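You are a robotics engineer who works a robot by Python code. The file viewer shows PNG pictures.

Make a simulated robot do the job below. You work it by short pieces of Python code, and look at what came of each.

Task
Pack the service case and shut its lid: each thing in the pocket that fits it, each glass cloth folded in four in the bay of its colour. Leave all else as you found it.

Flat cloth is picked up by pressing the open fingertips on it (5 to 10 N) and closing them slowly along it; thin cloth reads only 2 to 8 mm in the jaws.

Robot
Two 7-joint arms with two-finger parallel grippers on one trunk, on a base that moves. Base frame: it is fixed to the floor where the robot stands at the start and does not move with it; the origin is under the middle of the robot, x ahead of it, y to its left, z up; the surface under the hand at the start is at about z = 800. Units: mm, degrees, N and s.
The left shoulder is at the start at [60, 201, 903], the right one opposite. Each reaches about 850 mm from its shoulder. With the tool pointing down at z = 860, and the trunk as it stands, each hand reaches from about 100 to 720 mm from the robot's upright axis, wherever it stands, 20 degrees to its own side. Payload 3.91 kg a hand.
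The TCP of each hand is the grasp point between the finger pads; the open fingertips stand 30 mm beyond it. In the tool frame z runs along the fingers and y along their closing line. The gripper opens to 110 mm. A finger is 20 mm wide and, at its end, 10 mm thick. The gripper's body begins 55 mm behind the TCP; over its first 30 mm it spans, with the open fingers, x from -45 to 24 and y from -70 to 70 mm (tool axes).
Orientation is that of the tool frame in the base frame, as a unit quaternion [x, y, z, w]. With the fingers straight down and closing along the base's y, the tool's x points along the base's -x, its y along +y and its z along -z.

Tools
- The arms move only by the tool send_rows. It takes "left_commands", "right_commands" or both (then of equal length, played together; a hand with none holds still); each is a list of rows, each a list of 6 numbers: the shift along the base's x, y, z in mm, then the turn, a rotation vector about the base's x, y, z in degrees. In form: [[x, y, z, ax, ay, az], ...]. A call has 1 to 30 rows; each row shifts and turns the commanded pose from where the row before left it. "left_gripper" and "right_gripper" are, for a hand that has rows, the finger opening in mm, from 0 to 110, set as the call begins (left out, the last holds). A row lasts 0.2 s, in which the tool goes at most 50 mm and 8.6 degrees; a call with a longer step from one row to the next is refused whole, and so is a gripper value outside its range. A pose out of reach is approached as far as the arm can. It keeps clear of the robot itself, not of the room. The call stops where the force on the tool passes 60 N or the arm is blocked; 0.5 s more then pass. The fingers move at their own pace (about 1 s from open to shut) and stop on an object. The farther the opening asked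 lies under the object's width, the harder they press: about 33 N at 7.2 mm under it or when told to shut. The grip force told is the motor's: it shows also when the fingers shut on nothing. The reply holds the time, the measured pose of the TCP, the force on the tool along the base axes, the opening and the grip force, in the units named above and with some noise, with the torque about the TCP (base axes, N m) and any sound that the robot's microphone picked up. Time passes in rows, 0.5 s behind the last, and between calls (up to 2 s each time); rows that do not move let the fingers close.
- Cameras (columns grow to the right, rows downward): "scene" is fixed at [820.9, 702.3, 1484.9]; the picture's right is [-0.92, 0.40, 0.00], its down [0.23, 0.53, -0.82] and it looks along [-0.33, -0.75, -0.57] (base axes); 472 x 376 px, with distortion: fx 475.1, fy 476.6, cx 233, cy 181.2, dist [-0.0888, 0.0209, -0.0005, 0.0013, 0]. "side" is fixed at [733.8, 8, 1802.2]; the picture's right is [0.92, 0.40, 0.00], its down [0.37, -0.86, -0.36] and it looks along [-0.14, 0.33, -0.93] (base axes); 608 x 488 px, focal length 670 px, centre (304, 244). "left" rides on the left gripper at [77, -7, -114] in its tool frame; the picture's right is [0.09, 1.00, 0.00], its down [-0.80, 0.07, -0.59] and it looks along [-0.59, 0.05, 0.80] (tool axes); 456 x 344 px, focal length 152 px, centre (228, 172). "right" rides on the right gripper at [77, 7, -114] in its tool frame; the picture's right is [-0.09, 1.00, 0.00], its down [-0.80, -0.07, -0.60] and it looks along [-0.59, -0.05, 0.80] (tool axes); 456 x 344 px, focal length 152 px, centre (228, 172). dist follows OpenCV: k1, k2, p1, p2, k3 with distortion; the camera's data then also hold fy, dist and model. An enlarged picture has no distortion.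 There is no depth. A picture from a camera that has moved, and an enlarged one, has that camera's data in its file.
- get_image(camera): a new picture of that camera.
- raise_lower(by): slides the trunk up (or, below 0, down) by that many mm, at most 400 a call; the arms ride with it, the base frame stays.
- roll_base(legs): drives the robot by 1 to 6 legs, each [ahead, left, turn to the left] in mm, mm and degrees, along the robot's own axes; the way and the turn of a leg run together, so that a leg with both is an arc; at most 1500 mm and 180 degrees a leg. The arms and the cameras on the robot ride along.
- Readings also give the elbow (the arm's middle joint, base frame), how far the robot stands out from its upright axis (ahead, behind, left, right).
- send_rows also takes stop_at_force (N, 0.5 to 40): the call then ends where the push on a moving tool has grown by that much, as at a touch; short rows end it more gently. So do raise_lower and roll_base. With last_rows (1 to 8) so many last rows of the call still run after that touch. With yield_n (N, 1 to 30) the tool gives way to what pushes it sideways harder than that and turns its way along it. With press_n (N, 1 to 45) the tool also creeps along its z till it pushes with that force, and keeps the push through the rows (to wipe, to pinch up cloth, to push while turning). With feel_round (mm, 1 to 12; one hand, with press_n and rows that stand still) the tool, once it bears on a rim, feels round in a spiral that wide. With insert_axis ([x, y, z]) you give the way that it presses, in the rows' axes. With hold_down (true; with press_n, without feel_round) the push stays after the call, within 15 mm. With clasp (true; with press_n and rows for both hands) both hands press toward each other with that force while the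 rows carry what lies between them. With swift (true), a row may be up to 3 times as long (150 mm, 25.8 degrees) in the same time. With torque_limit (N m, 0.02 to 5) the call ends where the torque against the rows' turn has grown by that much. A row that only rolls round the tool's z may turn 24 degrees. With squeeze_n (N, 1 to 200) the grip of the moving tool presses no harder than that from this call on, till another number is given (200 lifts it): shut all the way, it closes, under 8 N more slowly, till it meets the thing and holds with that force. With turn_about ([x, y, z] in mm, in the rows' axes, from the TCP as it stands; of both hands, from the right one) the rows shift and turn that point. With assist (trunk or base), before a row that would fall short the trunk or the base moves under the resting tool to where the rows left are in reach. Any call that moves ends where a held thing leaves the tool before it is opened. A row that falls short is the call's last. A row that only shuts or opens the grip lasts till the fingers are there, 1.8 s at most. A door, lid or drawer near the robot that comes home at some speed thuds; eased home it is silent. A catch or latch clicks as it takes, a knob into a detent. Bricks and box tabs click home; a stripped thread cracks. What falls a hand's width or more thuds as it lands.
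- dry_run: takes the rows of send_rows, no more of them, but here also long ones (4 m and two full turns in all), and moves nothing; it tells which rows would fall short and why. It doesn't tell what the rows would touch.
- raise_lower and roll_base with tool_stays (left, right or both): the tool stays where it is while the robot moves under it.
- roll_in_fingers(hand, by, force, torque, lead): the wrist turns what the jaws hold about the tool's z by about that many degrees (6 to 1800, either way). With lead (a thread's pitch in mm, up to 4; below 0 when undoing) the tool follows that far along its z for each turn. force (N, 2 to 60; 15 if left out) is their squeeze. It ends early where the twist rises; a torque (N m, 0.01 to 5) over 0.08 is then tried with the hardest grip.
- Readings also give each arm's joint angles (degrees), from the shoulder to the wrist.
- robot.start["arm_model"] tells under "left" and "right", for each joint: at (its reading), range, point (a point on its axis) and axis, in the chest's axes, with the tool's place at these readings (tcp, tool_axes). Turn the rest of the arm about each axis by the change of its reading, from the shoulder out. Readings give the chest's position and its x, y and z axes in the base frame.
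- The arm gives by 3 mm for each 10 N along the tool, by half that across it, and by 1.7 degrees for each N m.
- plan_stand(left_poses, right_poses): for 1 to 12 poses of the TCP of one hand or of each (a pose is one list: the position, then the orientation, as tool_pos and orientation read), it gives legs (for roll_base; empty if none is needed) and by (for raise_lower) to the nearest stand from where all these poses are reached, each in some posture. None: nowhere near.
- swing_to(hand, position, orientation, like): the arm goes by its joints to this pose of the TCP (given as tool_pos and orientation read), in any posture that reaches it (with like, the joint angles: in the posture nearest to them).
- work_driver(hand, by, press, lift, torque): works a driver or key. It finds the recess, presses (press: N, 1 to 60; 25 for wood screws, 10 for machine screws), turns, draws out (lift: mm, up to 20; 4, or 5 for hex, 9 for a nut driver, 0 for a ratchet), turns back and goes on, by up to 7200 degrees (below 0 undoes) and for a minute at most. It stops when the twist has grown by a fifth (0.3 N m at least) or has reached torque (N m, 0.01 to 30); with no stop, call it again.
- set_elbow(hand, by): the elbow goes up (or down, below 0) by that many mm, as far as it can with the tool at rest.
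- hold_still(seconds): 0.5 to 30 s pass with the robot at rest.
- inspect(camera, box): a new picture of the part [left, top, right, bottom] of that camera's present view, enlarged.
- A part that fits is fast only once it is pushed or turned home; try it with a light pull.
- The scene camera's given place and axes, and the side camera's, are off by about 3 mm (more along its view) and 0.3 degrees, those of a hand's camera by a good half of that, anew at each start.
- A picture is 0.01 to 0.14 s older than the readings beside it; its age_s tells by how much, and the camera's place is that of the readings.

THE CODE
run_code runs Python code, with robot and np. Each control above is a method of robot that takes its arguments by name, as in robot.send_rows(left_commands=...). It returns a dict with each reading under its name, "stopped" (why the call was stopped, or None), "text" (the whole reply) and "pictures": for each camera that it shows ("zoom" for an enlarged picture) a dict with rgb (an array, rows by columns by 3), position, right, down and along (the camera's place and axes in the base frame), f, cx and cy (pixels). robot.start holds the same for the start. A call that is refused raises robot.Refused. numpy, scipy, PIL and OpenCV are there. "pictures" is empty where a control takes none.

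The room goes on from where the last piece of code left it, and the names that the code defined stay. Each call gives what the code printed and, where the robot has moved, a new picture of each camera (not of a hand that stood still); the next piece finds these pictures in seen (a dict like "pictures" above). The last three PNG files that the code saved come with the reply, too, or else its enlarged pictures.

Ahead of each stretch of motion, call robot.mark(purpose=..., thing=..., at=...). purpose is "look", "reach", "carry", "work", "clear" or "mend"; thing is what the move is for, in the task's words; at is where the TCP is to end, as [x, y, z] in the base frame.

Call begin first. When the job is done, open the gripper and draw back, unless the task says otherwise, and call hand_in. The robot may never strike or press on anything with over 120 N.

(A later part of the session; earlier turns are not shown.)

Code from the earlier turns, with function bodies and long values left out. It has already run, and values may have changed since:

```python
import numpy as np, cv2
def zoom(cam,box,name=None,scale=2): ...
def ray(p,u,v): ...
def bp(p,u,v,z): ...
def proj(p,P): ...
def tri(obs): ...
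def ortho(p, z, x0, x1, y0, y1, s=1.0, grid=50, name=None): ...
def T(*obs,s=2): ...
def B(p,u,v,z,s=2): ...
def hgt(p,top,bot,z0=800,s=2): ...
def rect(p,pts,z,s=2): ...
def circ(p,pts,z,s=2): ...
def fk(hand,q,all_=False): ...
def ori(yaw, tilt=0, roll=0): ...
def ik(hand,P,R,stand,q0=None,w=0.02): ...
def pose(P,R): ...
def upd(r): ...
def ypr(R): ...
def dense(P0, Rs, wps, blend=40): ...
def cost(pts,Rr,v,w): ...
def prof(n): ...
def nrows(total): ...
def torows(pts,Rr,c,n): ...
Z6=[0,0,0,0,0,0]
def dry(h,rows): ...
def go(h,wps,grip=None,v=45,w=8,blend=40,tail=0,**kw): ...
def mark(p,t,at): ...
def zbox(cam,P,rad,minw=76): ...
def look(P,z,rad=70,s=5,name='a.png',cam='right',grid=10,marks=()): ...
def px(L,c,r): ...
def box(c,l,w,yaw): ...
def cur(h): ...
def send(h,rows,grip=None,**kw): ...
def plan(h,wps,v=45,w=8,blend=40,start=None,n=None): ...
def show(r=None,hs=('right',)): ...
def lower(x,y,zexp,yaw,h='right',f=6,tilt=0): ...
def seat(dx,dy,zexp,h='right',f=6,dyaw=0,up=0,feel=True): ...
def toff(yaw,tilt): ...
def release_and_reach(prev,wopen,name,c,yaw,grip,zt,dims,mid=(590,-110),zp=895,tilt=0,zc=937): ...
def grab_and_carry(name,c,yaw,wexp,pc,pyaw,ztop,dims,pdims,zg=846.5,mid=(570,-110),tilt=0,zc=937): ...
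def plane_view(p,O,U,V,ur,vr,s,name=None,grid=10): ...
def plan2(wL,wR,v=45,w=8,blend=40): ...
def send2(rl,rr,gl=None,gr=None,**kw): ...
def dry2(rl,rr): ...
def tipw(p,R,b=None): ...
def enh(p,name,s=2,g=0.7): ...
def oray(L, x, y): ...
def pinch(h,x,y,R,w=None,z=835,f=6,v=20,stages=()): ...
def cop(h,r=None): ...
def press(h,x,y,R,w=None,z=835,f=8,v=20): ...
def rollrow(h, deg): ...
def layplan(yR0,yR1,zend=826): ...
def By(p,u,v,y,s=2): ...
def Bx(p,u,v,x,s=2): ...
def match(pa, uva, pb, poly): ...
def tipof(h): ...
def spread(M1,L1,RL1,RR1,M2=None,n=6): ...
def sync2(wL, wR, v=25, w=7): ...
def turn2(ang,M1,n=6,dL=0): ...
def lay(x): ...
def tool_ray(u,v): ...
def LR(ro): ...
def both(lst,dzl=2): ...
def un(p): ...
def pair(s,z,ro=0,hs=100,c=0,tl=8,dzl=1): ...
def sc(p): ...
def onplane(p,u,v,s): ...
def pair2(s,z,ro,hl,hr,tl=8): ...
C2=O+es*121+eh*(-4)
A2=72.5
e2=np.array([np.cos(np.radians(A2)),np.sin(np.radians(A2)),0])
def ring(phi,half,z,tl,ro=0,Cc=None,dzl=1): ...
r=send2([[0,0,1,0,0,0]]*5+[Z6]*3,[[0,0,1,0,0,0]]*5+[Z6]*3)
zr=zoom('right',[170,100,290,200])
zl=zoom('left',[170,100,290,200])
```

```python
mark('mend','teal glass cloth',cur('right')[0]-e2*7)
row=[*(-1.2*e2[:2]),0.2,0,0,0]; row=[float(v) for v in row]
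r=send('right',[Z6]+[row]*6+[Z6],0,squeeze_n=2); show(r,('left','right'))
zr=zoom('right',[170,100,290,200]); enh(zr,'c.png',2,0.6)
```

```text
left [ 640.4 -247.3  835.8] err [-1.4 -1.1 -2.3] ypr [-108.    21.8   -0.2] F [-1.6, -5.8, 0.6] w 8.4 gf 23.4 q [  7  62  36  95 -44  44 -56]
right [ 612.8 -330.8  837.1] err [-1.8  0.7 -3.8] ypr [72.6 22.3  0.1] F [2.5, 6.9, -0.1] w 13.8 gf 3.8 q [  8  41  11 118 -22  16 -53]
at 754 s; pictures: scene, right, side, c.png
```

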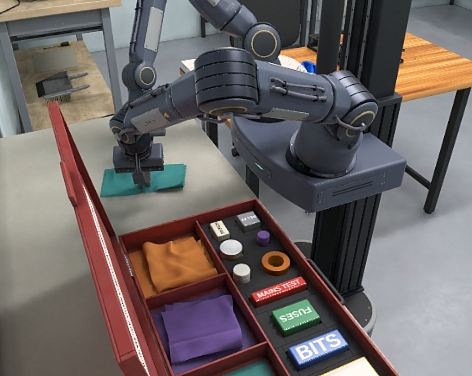

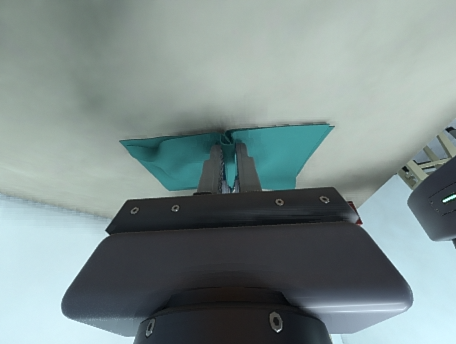

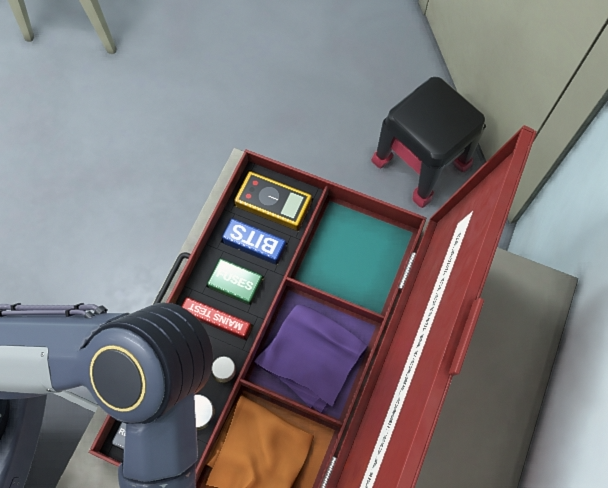

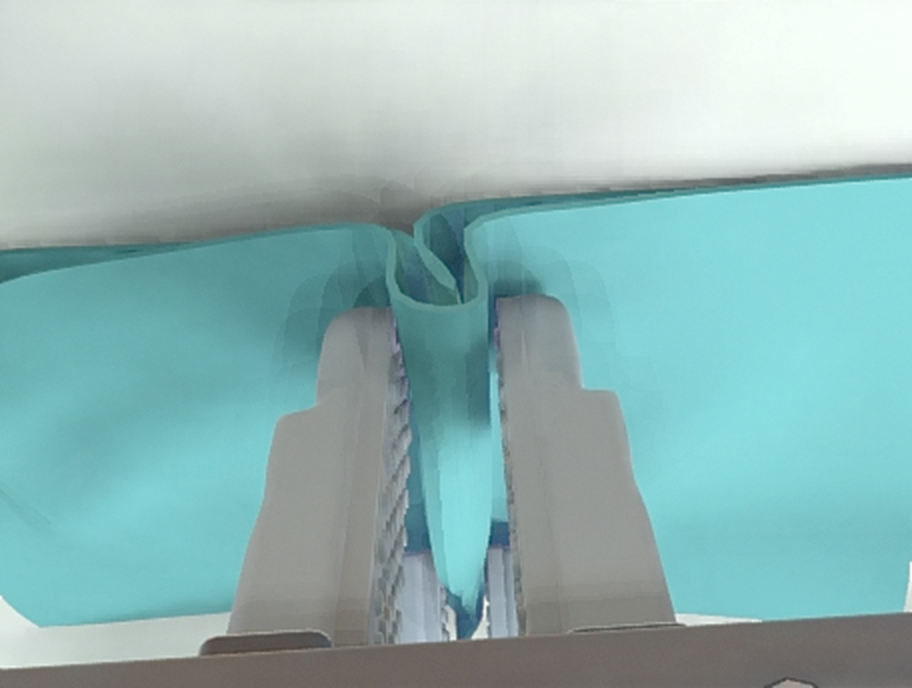

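```python
h2=np.array([-e2[1],e2[0],0])   # toward the near end
Rr=ori(A2,22); t0=tipof('right'); print(t0)
tgt=np.array([620.2,-315.5,0])-h2*6.5
rows=[Z6]+plan('right',[tipw(tgt+[0,0,813],Rr)],v=4)+[Z6]
r=send('right',rows,28,squeeze_n=200); show(r,('left','right'))
zr=zoom('right',[170,100,290,200]); enh(zr,'a.png',2,0.6)
r=send('right',[Z6]*4,press_n=7); show(r); print(cop('right'))
zr=zoom('right',[170,100,290,200]); enh(zr,'c.png',2,0.6)
```

```text
[ 618.02673584 -320.79483308  813.09716714]
left [ 641.9 -245.7  837.5] err [ 0.1  0.5 -0.6] ypr [-107.9   21.6   -0.3] F [-0.3, -0.5, 2.5] w 8.0 gf 21.8 q [  7  62  36  95 -44  45 -56]
right [ 621.2 -328.5  836.6] err [-1.8 -0.3 -4.3] ypr [72.6 21.9  0.4] F [-0.1, 0.0, 0.2] w 27.8 gf 0.1 q [  8  42  12 116 -22  18 -53]
right [ 623.  -326.9  833.2] err [0. 0. 0.] ypr [72.4 21.9  0.3] F [-1.7, 0.0, 7.3] w 27.8 gf 0.2 q [  7  42  11 116 -22  18 -53]
(np.float64(-4.3), np.float64(12.4), np.float64(7.0))
at 757 s; pictures: scene, right, side, a.png, c.png
```

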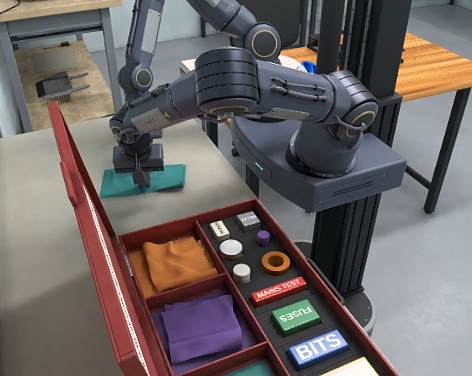

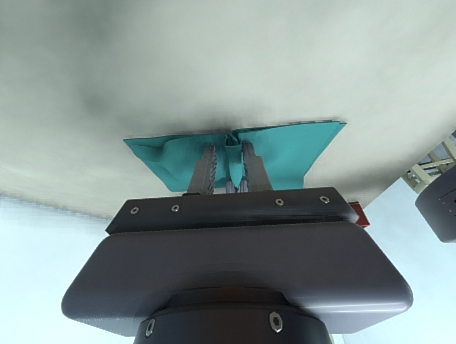

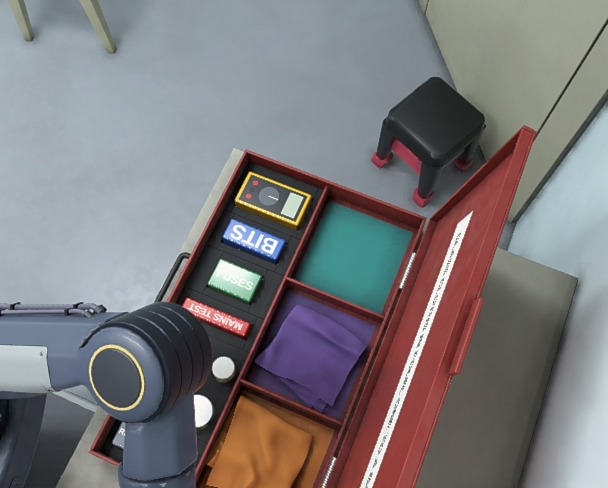

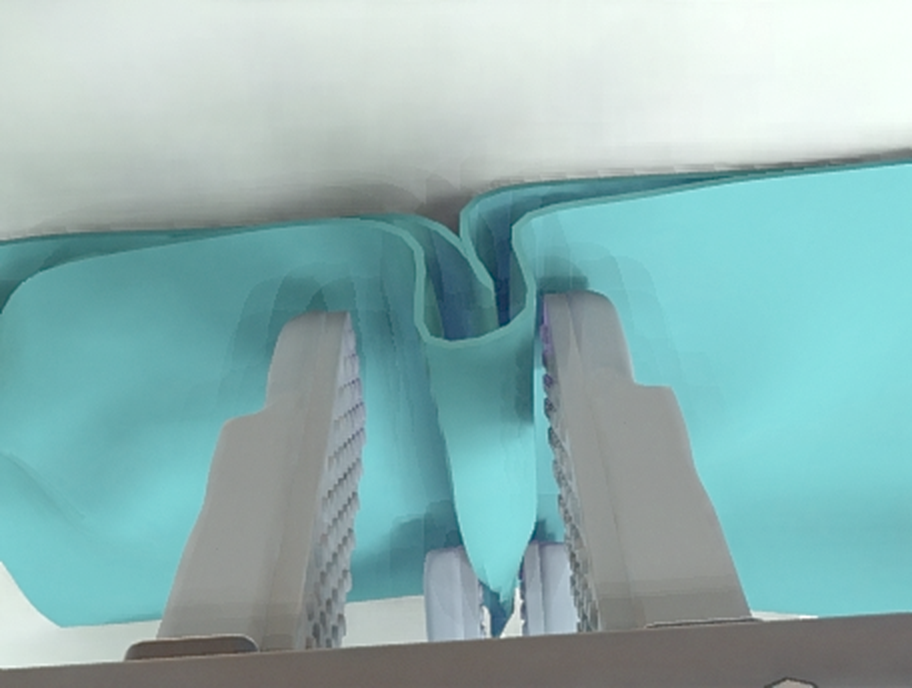

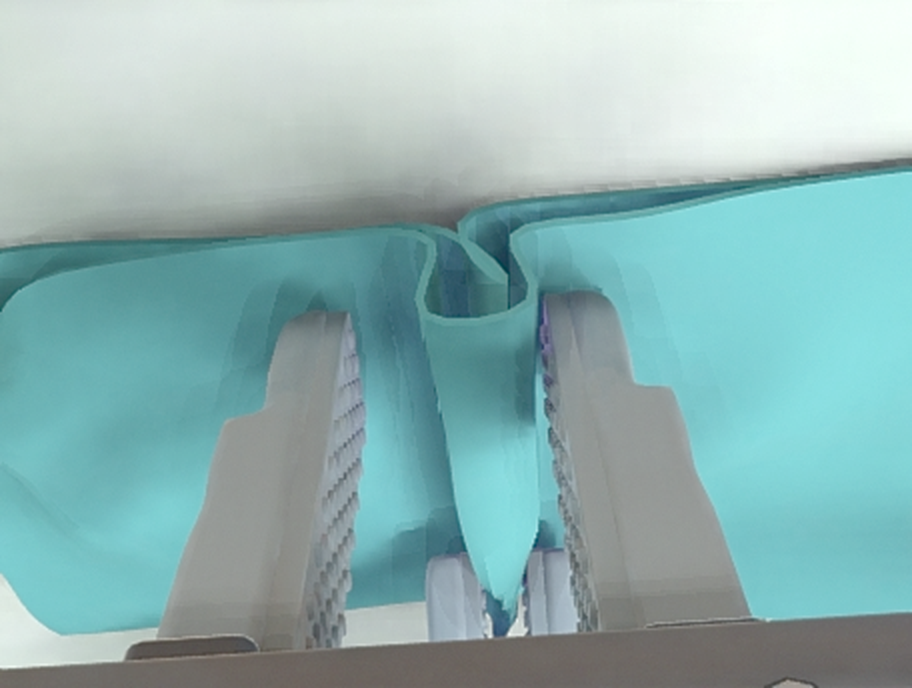

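```python
row=[float(v) for v in (*(2.2*h2[:2]),0,0,0,0)]
r=send('right',[row]*3+[Z6]*5,0,press_n=7); show(r,('left','right'))
zr=zoom('right',[170,100,290,200]); enh(zr,'c.png',2,0.6)
zl=zoom('left',[170,100,290,200]); enh(zl,'b.png',2,0.6)
```

```text
left [ 641.8 -245.6  837.6] err [ 0.   0.6 -0.5] ypr [-107.9   21.6   -0.2] F [0.4, 0.8, 2.2] w 7.9 gf 21.3 q [  7  62  36  95 -44  45 -56]
right [ 617.7 -324.2  834.1] err [0. 0. 0.] ypr [72.6 22.3 -0.2] F [0.6, -0.8, 9.2] w 11.2 gf 32.9 q [  7  42  11 117 -22  16 -52]
at 759 s; pictures: scene, right, side, c.png, b.png
```

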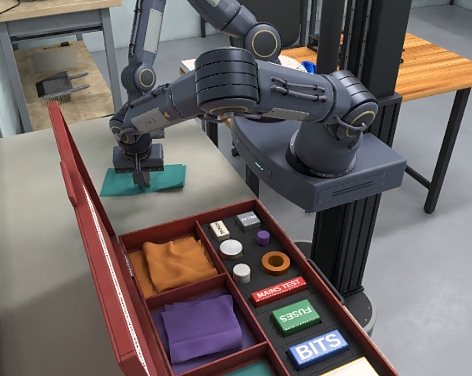

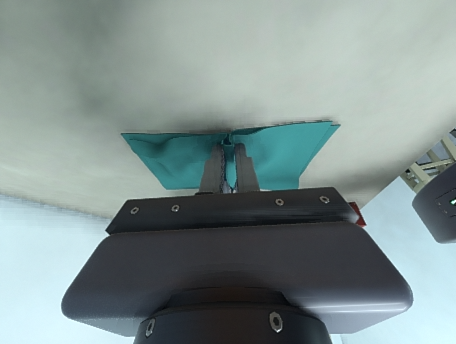

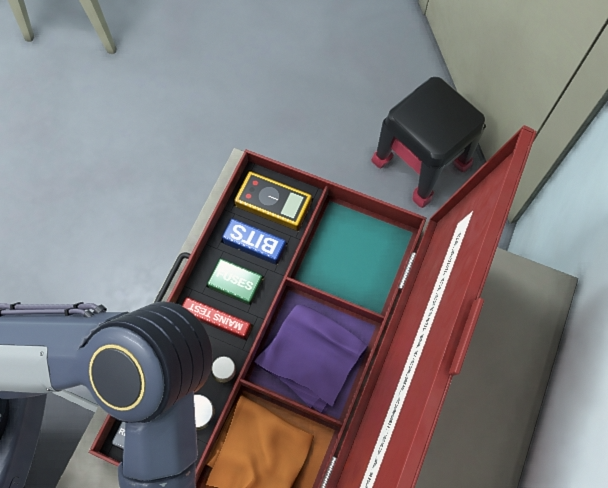

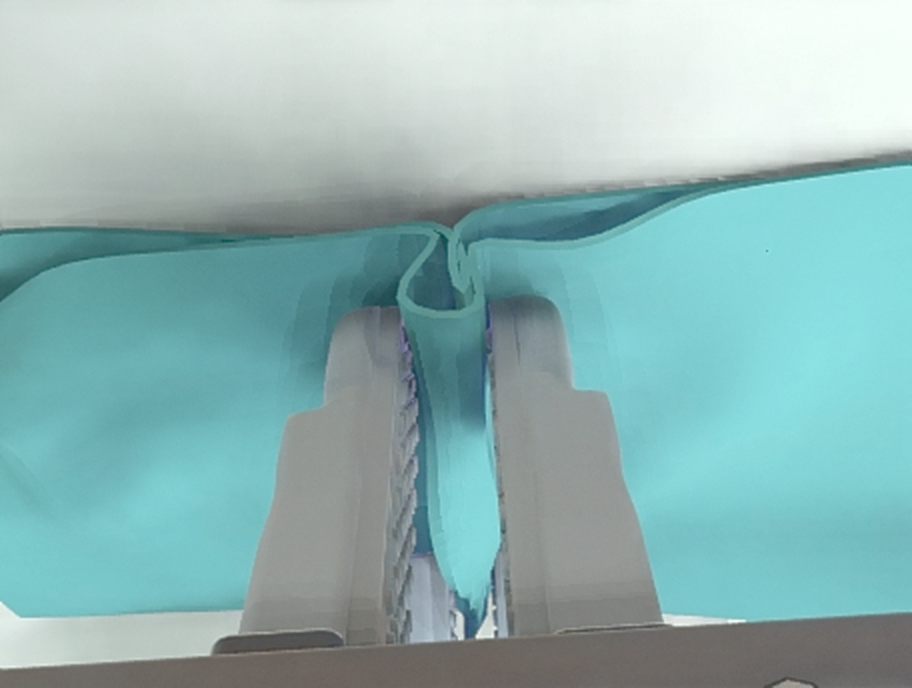

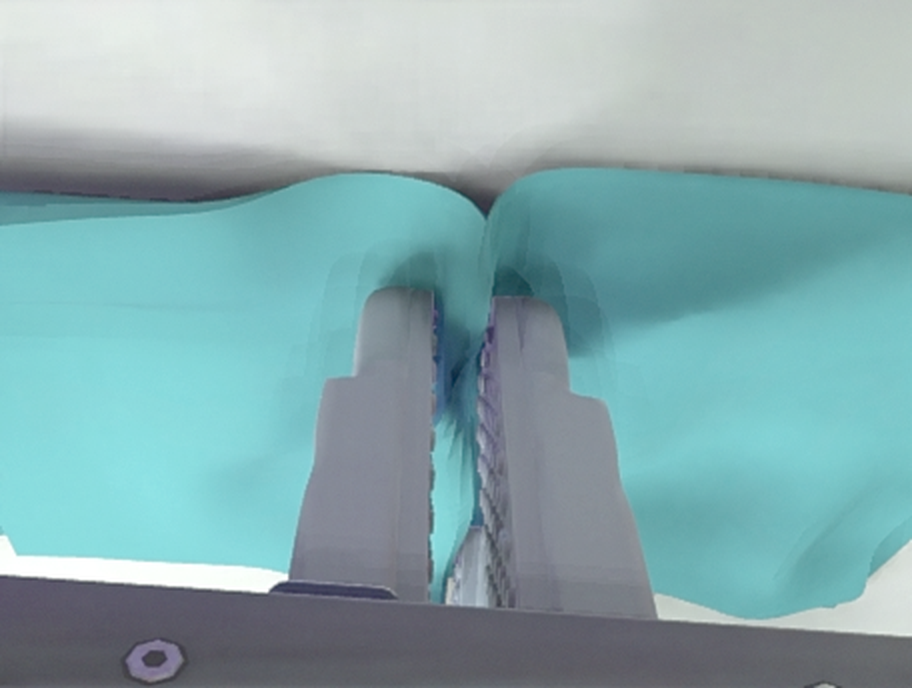

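```python
t0=tipof('right'); print(t0)
base=np.array([t0[0],t0[1],0])+e2*2
wp=[tipw(base-h2*1+[0,0,816],ori(A2,22,14)),tipw(base-h2*4+[0,0,821],ori(A2,22,38))]
rows=[Z6]+plan('right',wp,v=8,w=6)
d=robot.dry_run(right_commands=rows); print(d['text'][:200])
r=send('right',rows,18); show(r,('left','right'))
zr=zoom('right',[170,100,290,200]); enh(zr,'a.png',2,0.6)
```

```text
[ 621.21671936 -313.31975537  806.30124301]
every row is in reach
left [ 641.9 -245.8  837.7] err [ 0.1  0.4 -0.4] ypr [-107.9   21.6   -0.3] F [-1.0, 0.8, 2.2] w 7.9 gf 21.7 q [  7  62  36  95 -44  45 -56]
right [ 636.9 -328.6  841. ] err [-1.6 -0.1 -1.9] ypr [72.8 22.  38.1] F [-0.1, -0.2, 0.5] w 18.5 gf 0.0 q [ 19  58  22  86  -6  66 -59]
at 767 s; pictures: scene, right, side, a.png
```

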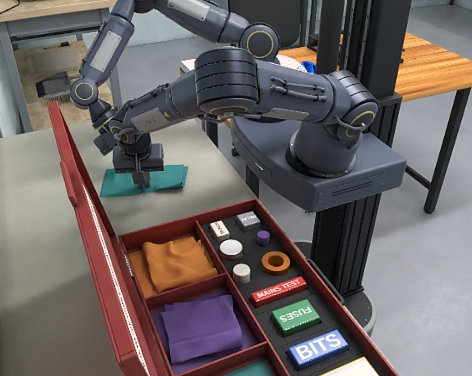

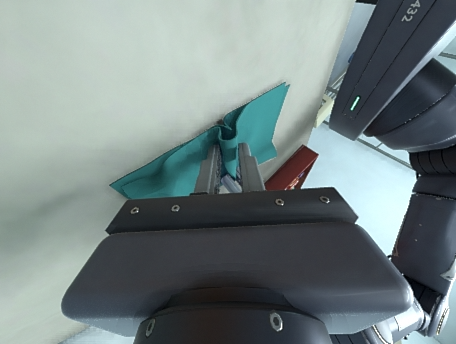

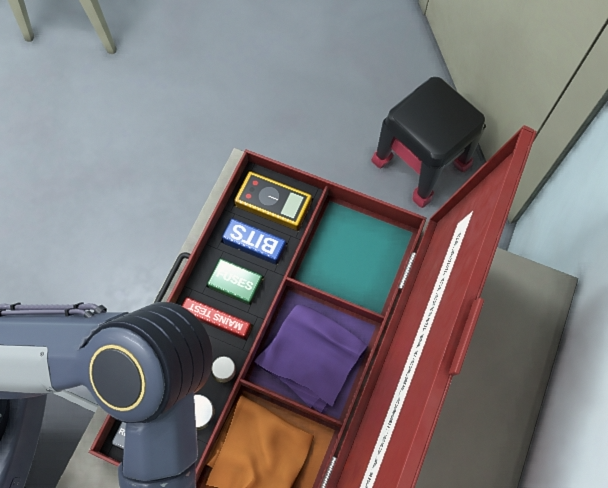

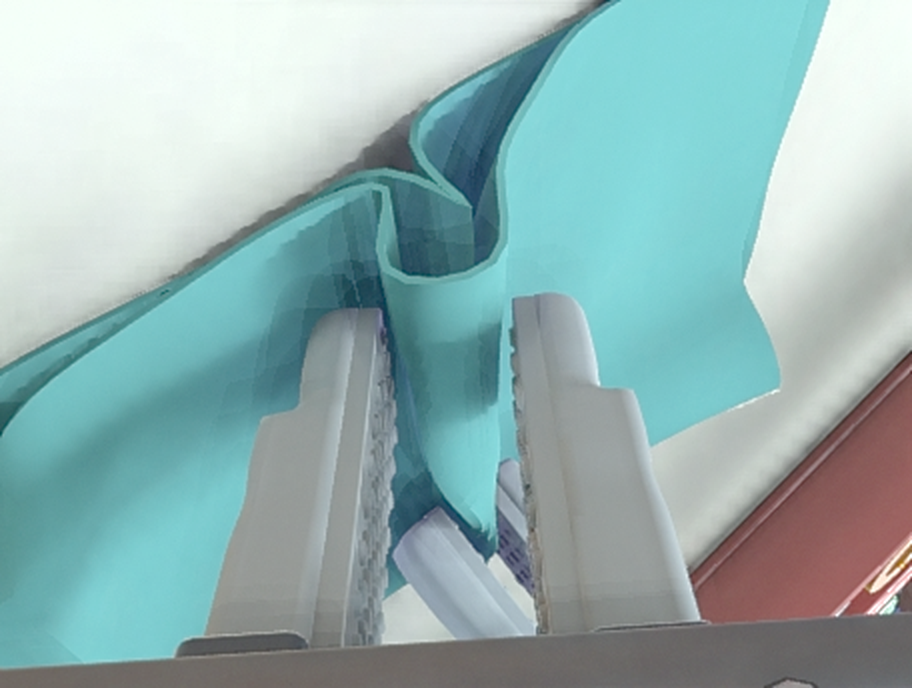

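```python
tl0=tipof('left'); print(tl0)
Rl=ori(A2-180,22); Rr=ori(A2,22)
wR=[tipw(base-h2*1+[0,0,818],ori(A2,22,16)),tipw(base-e2*3+[0,0,812],Rr)]
wL=[tipw([tl0[0],tl0[1],811],Rl),tipw(np.array([tl0[0],tl0[1],811])+e2*1,Rl)]
rl,rr=sync2(wL,wR,v=8,w=6)
mark('mend','teal glass cloth',wR[-1][0])
r=send2(rl,rr,20,22); show(r,('left','right'))
r=send2([Z6]*3,[Z6]*3,press_n=7); print(cop('left'),cop('right'))
zr=zoom('right',[170,100,290,200]); enh(zr,'a.png',2,0.6)
r=send2([Z6]*5,[Z6]*5,76,82,press_n=6); show(r,('left','right'))
zr=zoom('right',[110,80,350,230]); enh(zr,'c.png',2,0.6)
zl=zoom('left',[110,80,350,230]); enh(zl,'b.png',2,0.6)
```

```text
[ 638.34559557 -256.7329579   810.20051886]
left [ 642.  -244.1  835.8] err [-0.   1.  -3.1] ypr [-107.3   22.    -0.1] F [0.3, -0.4, -0.8] w 19.6 gf 0.1 q [  7  62  36  95 -44  44 -56]
right [ 615.8 -326.7  836.2] err [-1.7 -1.7 -3.7] ypr [72.7 21.7  0.4] F [-0.2, -0.1, -0.6] w 22.2 gf 0.1 q [  7  41  11 117 -23  18 -51]
(np.float64(-2.8), np.float64(13.5), np.float64(6.5)) (np.float64(-0.6), np.float64(9.4), np.float64(7.7))
left [ 642.  -248.2  833.7] err [0. 0. 0.] ypr [-107.3   22.2    0.1] F [2.0, -0.1, 6.0] w 75.4 gf 0.1 q [  7  63  36  95 -44  44 -56]
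right [ 617.4 -325.2  834.3] err [0. 0. 0.] ypr [72.4 21.8  0.2] F [-0.4, -0.6, 6.6] w 82.1 gf 0.1 q [  6  42  11 117 -23  17 -51]
at 772 s; pictures: scene, right, left, side, a.png, c.png, b.png
```

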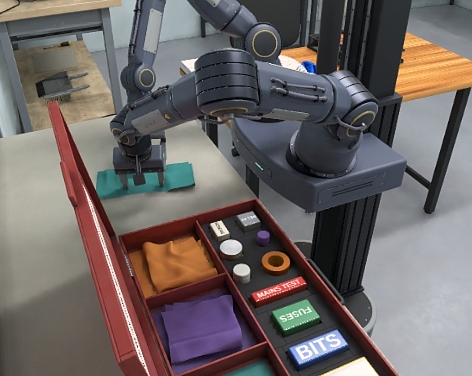

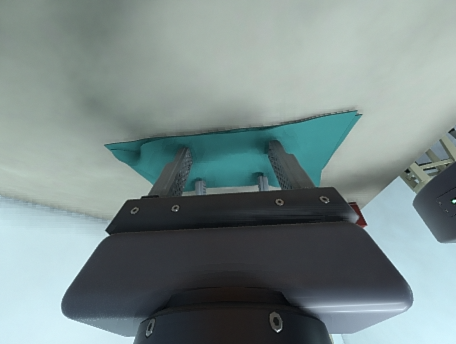

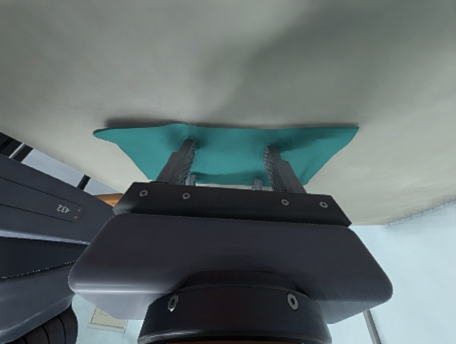

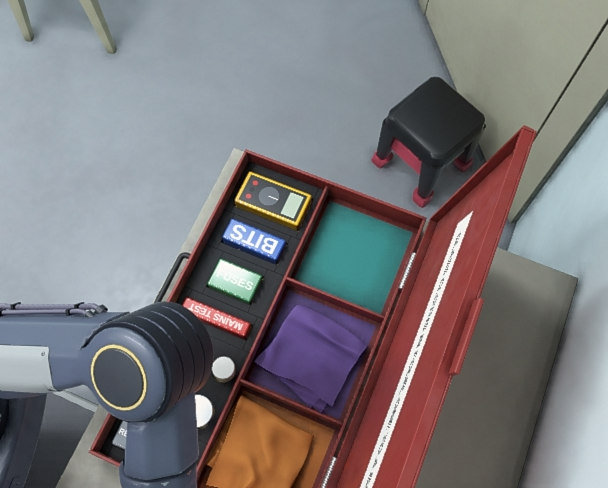

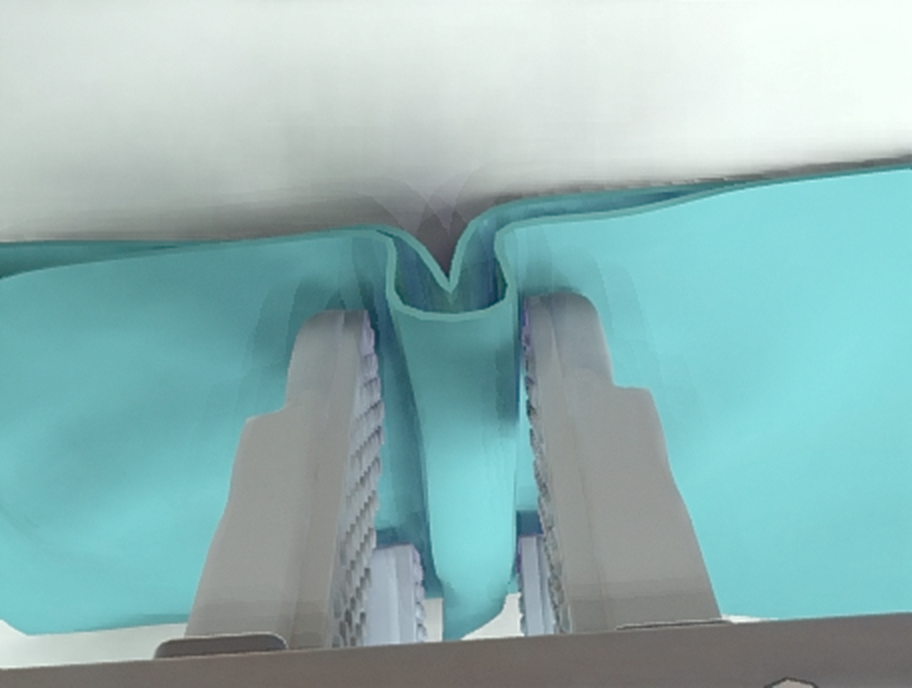

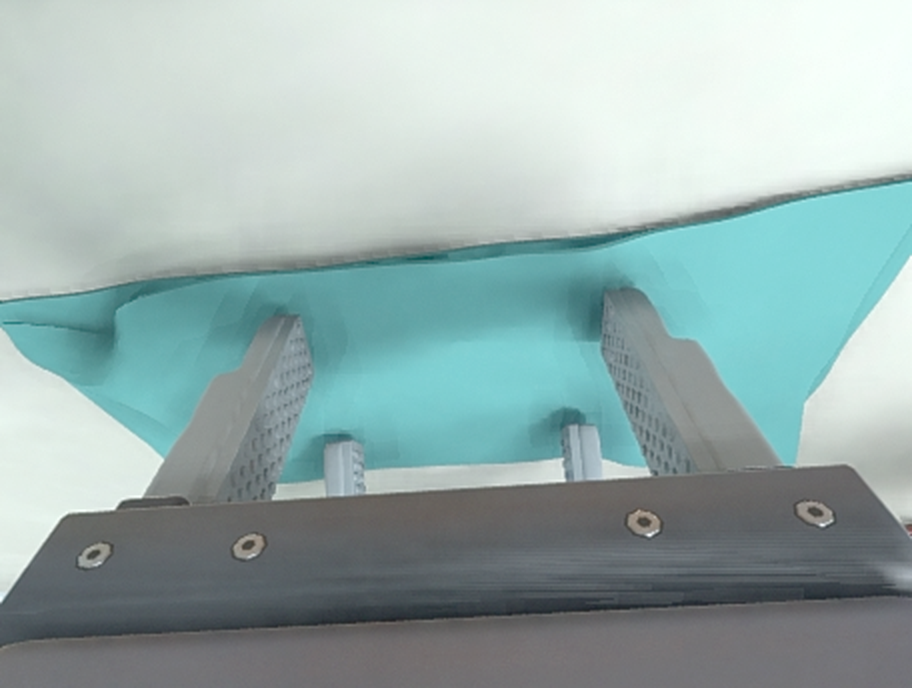

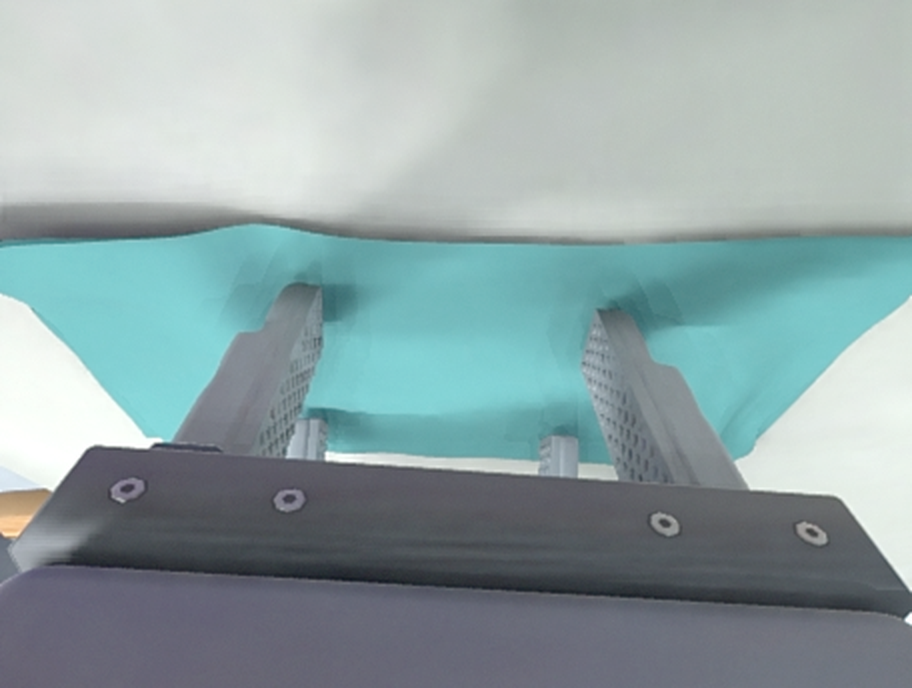

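```python
def eh2(p): d=np.array(p,float)-C2; return np.round([d@e2,d@h2,p[2]],1)
zrA=zoom('right',[95,125,165,180]); enh(zrA,'a.png',2,0.6)
zrB=zoom('right',[305,95,375,150]); enh(zrB,'b.png',2,0.6)
zs=zoom('scene',[85,135,205,225]); enh(zs,'c.png',2,0.7)
print('tips',eh2(tipof('left')),eh2(tipof('right')))
```

```text
tips [ 26.5  -0.6 805.9] [-31.8  -0.1 806.5]
at 772 s; pictures: a.png, b.png, c.png
```

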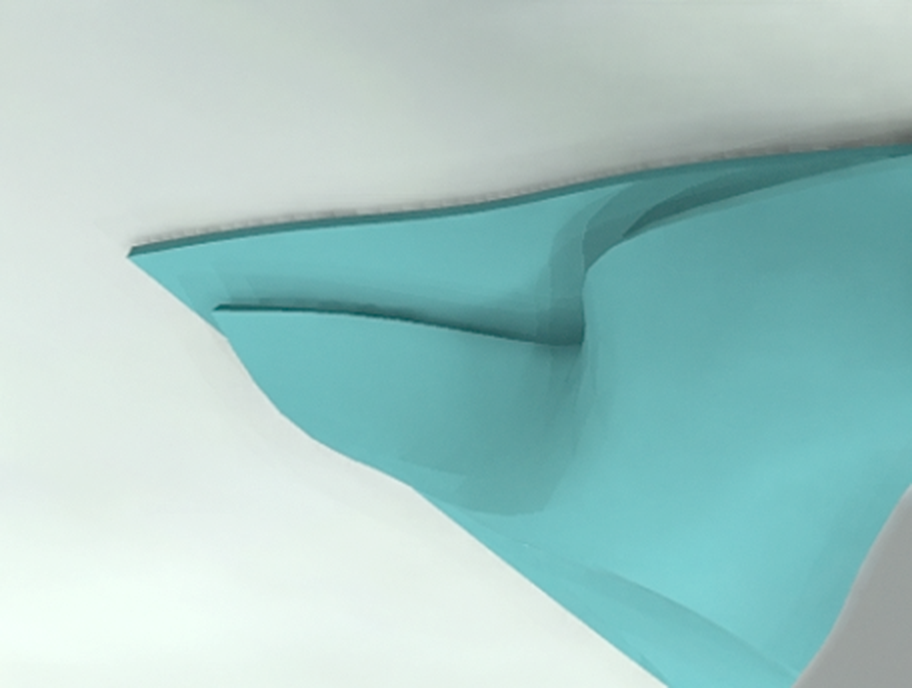

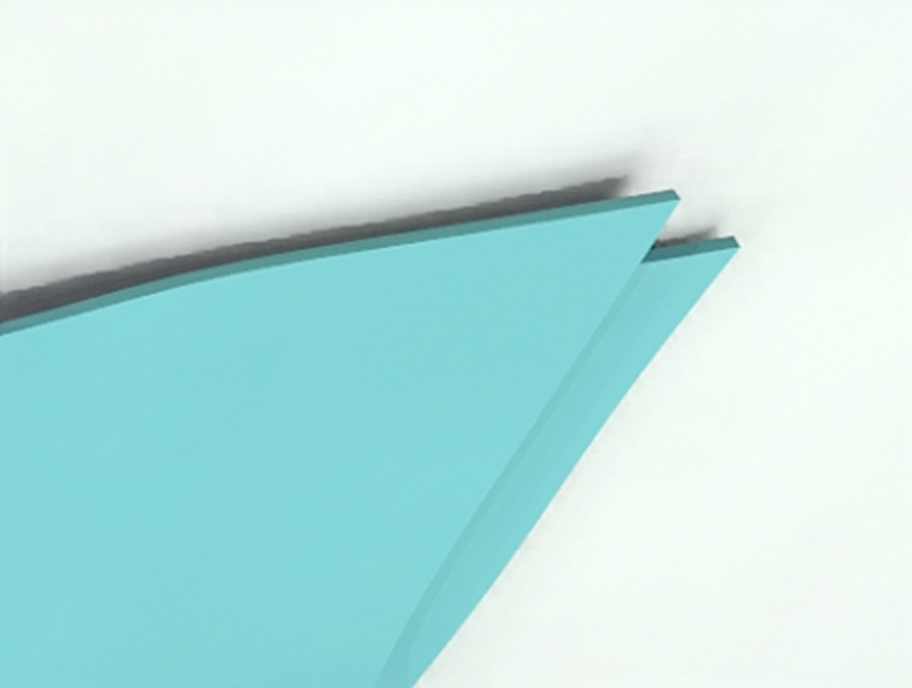

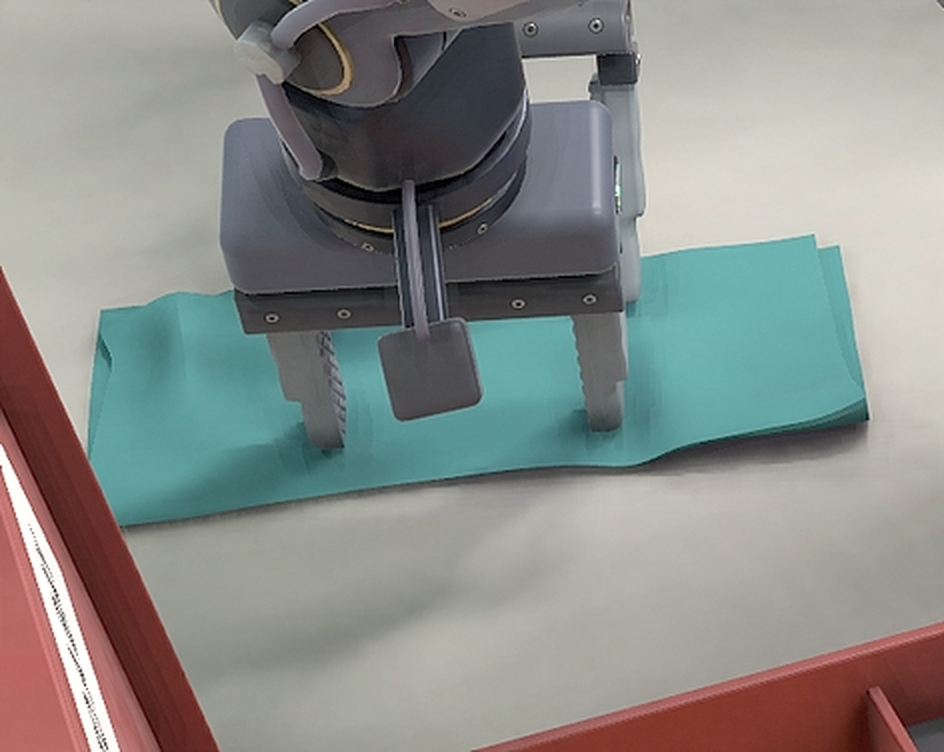

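```python
print('low far',eh2(B(zrA,128,255,801.5)),eh2(B(zs,101,310,801.5)),'top far',eh2(B(zrA,214,310,803)))
print('low near',eh2(B(zrB,739,246,801.5)),eh2(B(zs,839,246,801.5)),'top near',eh2(B(zrB,679,199,803)),eh2(B(zs,815,235,803)))
pl=robot.get_image(camera='left')['pictures']['left']
zlA=zoom('left',[85,105,155,160]); enh(zlA,'a.png',2,0.6)
zlB=zoom('left',[305,105,375,160]); enh(zlB,'b.png',2,0.6)
```

```text
low far [ -49.4 -126.4  801.5] [ -52.3 -124.7  801.5] top far [ -43.7 -122.9  803. ]
low near [-59.7 122.5 801.5] [-64.8 120.6 801.5] top near [-65.6 114.1 803. ] [-70.3 112.7 803. ]
at 772 s; pictures: a.png, b.png
```

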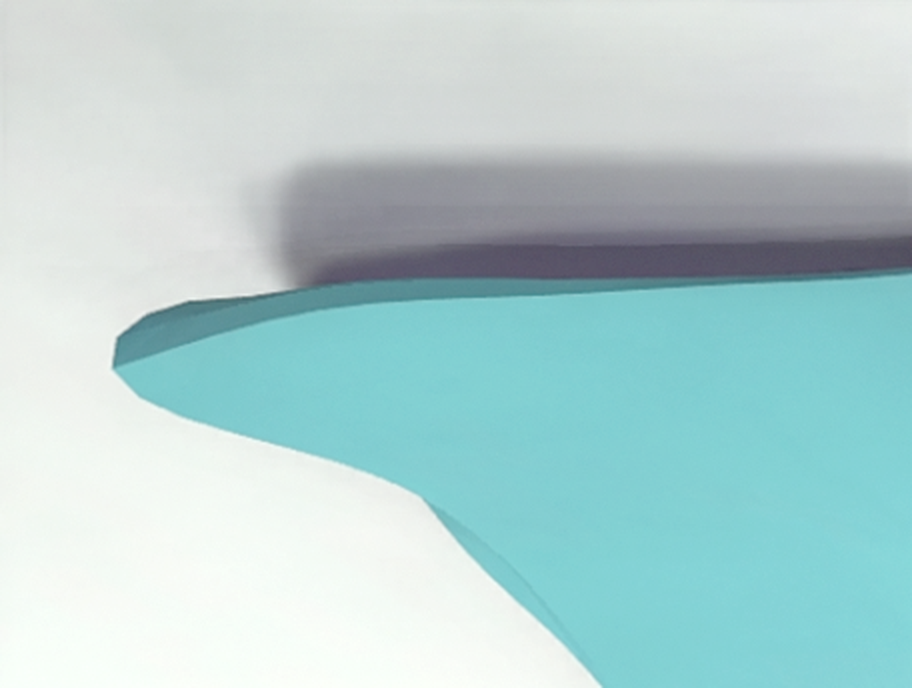

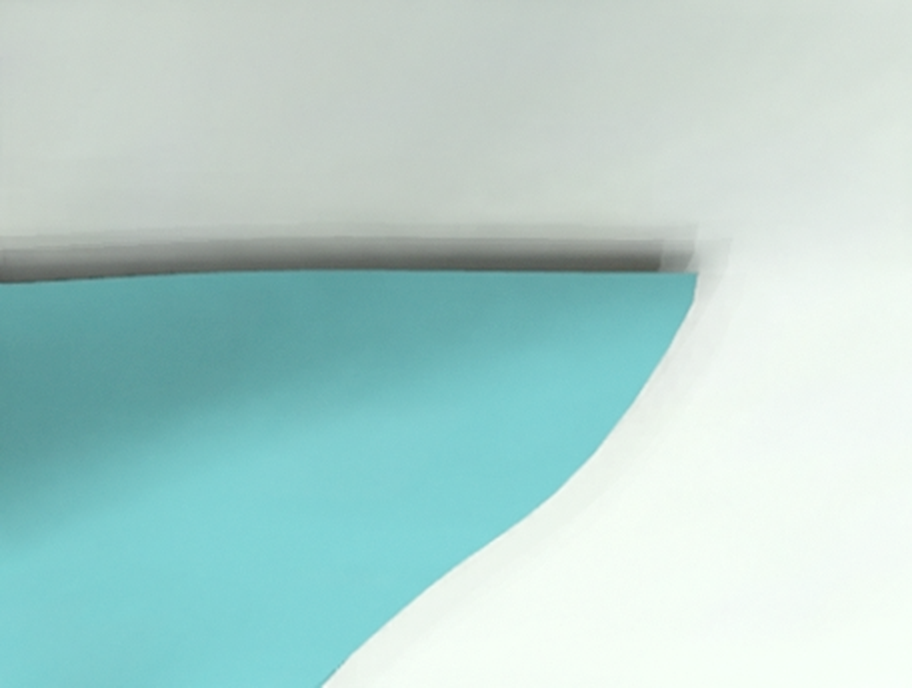

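```python
X,e=T((zlA,113,368),(zs,863,398)); print('crease near',eh2(X),e)
print('crease far',[eh2(B(zlB,697,274,z)) for z in (803,806,810)])
print('crease mid',eh2(B(zs,480,473,804)))
```

```text
crease near [ 41.9 124.7 812.6] [array([0.1, 0.1]), array([-0. ,  0.1])]
crease far [array([  69. , -112.6,  803. ]), array([  71.3, -109.2,  806. ]), array([  74.4, -104.8,  810. ])]
crease mid [ 57.1   4.7 804. ]
at 772 s; pictures: none, as the robot has not moved
```

```python
A3=78; Rl=ori(A3-180,22); Rr=ori(A3,22)
tL=C2+e2*33+h2*4.2; tR=C2-e2*29.5-h2*7.2
a,b=tipof('left'),tipof('right')
r=send2([[0,0,4.5,0,0,0]]*2,[[0,0,4.5,0,0,0]]*2)
wL=[tipw(tL+[0.5,0,814],Rl)]; wR=[tipw(tR+[1.3,0,814],Rr)]
rl,rr=sync2(wL,wR,v=6,w=4)
r=send2(rl+[Z6],rr+[Z6],50,50); show(r,('left','right'))
r=send2([Z6]*4,[Z6]*4,press_n=8); print(cop('left'),cop('right'),eh2(tipof('left')),eh2(tipof('right')))
zr=zoom('right',[170,100,290,200]); enh(zr,'a.png',2,0.6)
```

```text
left [ 638.1 -238.4  839.5] err [-0.8  2.  -2.4] ypr [-102.    21.5   -0.1] F [0.2, -0.6, 0.1] w 49.8 gf 0.0 q [  6  60  34  98 -44  40 -50]
right [ 628.5 -325.5  839.6] err [ 1.4 -0.  -2.2] ypr [78.  21.6  0.5] F [0.2, 0.7, -0.2] w 50.2 gf 0.2 q [ 10  43  15 113 -24  23 -56]
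(np.float64(-5.0), np.float64(11.8), np.float64(8.5)) (np.float64(-0.2), np.float64(11.8), np.float64(8.3)) [ 31.8   3.4 805.1] [-25.4  -8.  806.1]
at 775 s; pictures: scene, right, left, side, a.png
```

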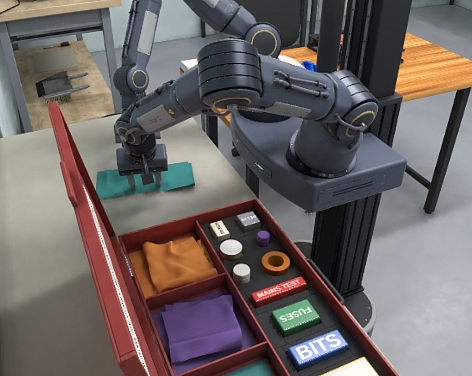

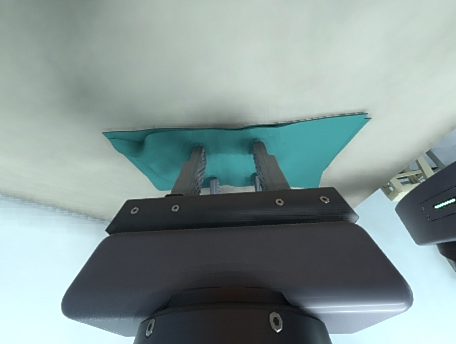

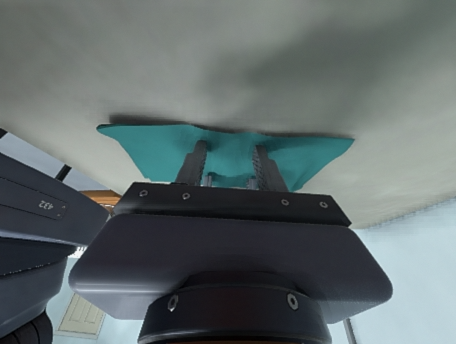

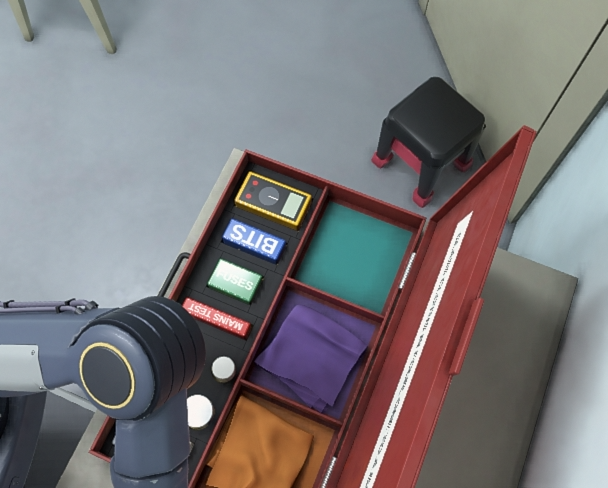

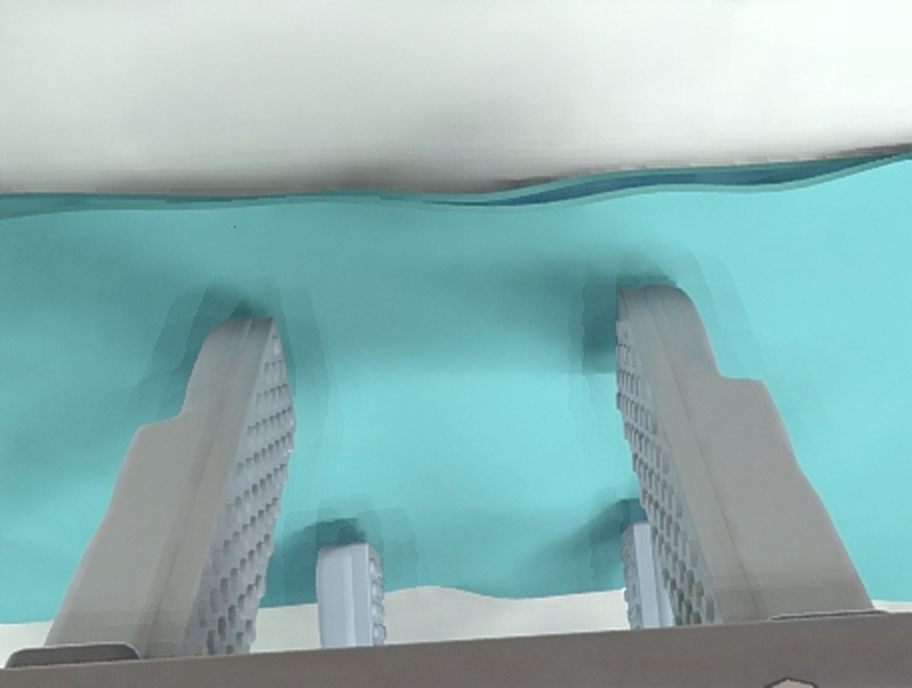

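```python
mark('work','teal glass cloth',cur('left')[0])
r=send2([Z6]*4,[Z6]*4,26,26,press_n=8); show(r,('left','right'))
zr=zoom('right',[170,100,290,200]); enh(zr,'a.png',2,0.6)
zl=zoom('left',[170,100,290,200]); enh(zl,'b.png',2,0.6)
```

```text
left [ 638.6 -242.2  832.3] err [0. 0. 0.] ypr [-101.7   21.9   -0. ] F [-0.4, 0.0, 9.2] w 25.4 gf 1.5 q [  6  61  34  98 -44  40 -50]
right [ 629.4 -322.1  834.2] err [0. 0. 0.] ypr [78.  21.9  0.2] F [-0.5, -0.2, 8.9] w 25.4 gf 1.1 q [  9  44  14 113 -24  22 -56]
at 778 s; pictures: scene, right, left, side, a.png, b.png
```

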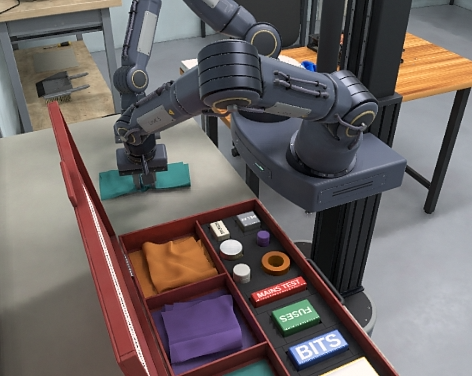

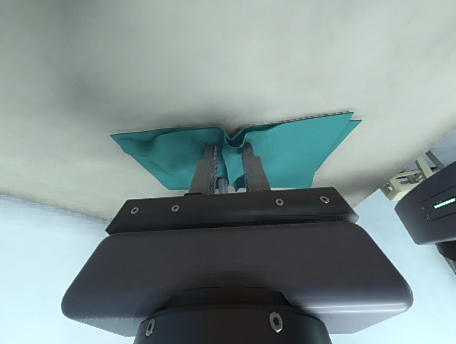

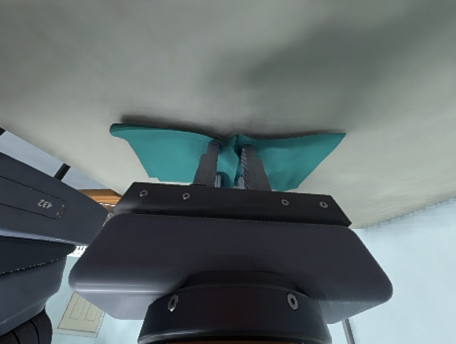

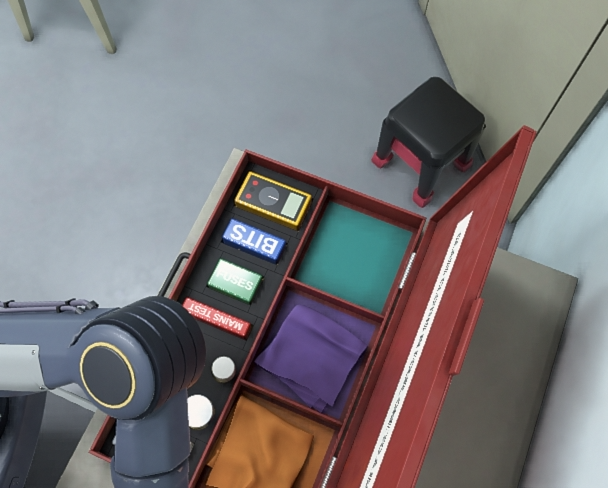

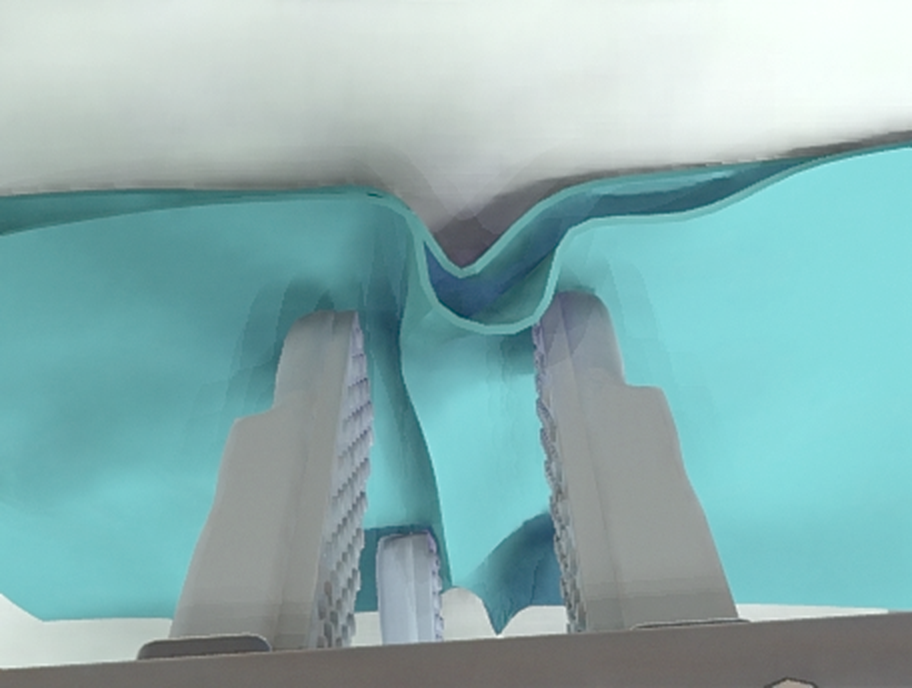

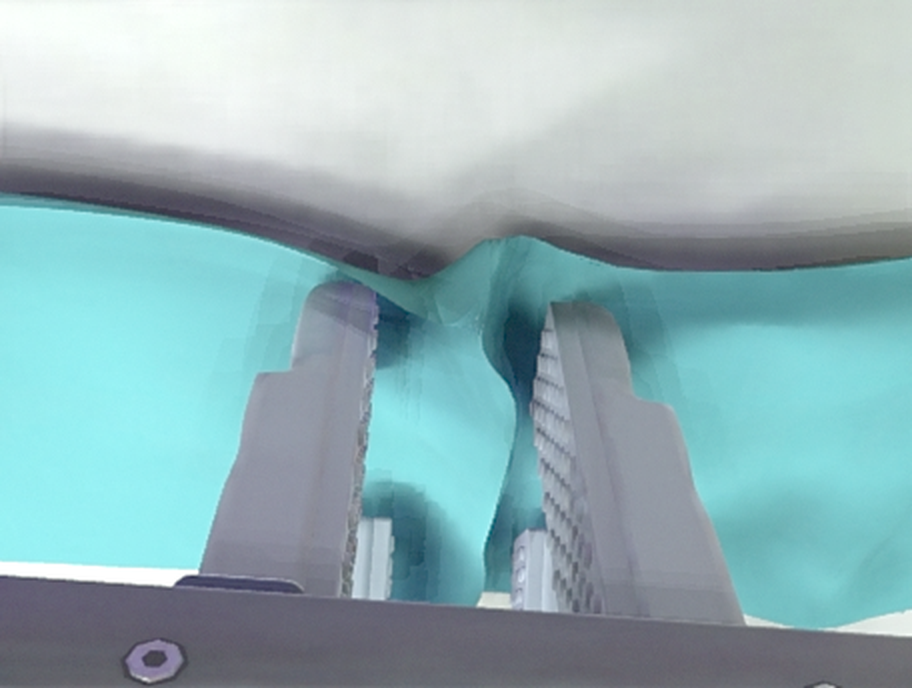

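```python
r=send2([Z6]*7,[Z6]*7,0,0,press_n=7); show(r,('left','right'))
zr=zoom('right',[170,100,290,200]); enh(zr,'a.png',2,0.6)
zl=zoom('left',[170,100,290,200]); enh(zl,'b.png',2,0.6)
zs=zoom('scene',[85,135,205,225]); enh(zs,'c.png',2,0.7)
```

```text
left [ 638.9 -242.6  834.4] err [0. 0. 0.] ypr [-102.    22.1    0.4] F [0.2, -0.8, 6.8] w 4.0 gf 5.1 q [  6  60  34  98 -45  39 -50]
right [ 627.9 -321.6  833.4] err [0. 0. 0.] ypr [78.  22.1  0. ] F [-1.1, 0.2, 9.5] w 2.7 gf 28.7 q [  9  44  14 113 -24  21 -56]
at 785 s; pictures: scene, right, left, side, a.png, b.png, c.png
```

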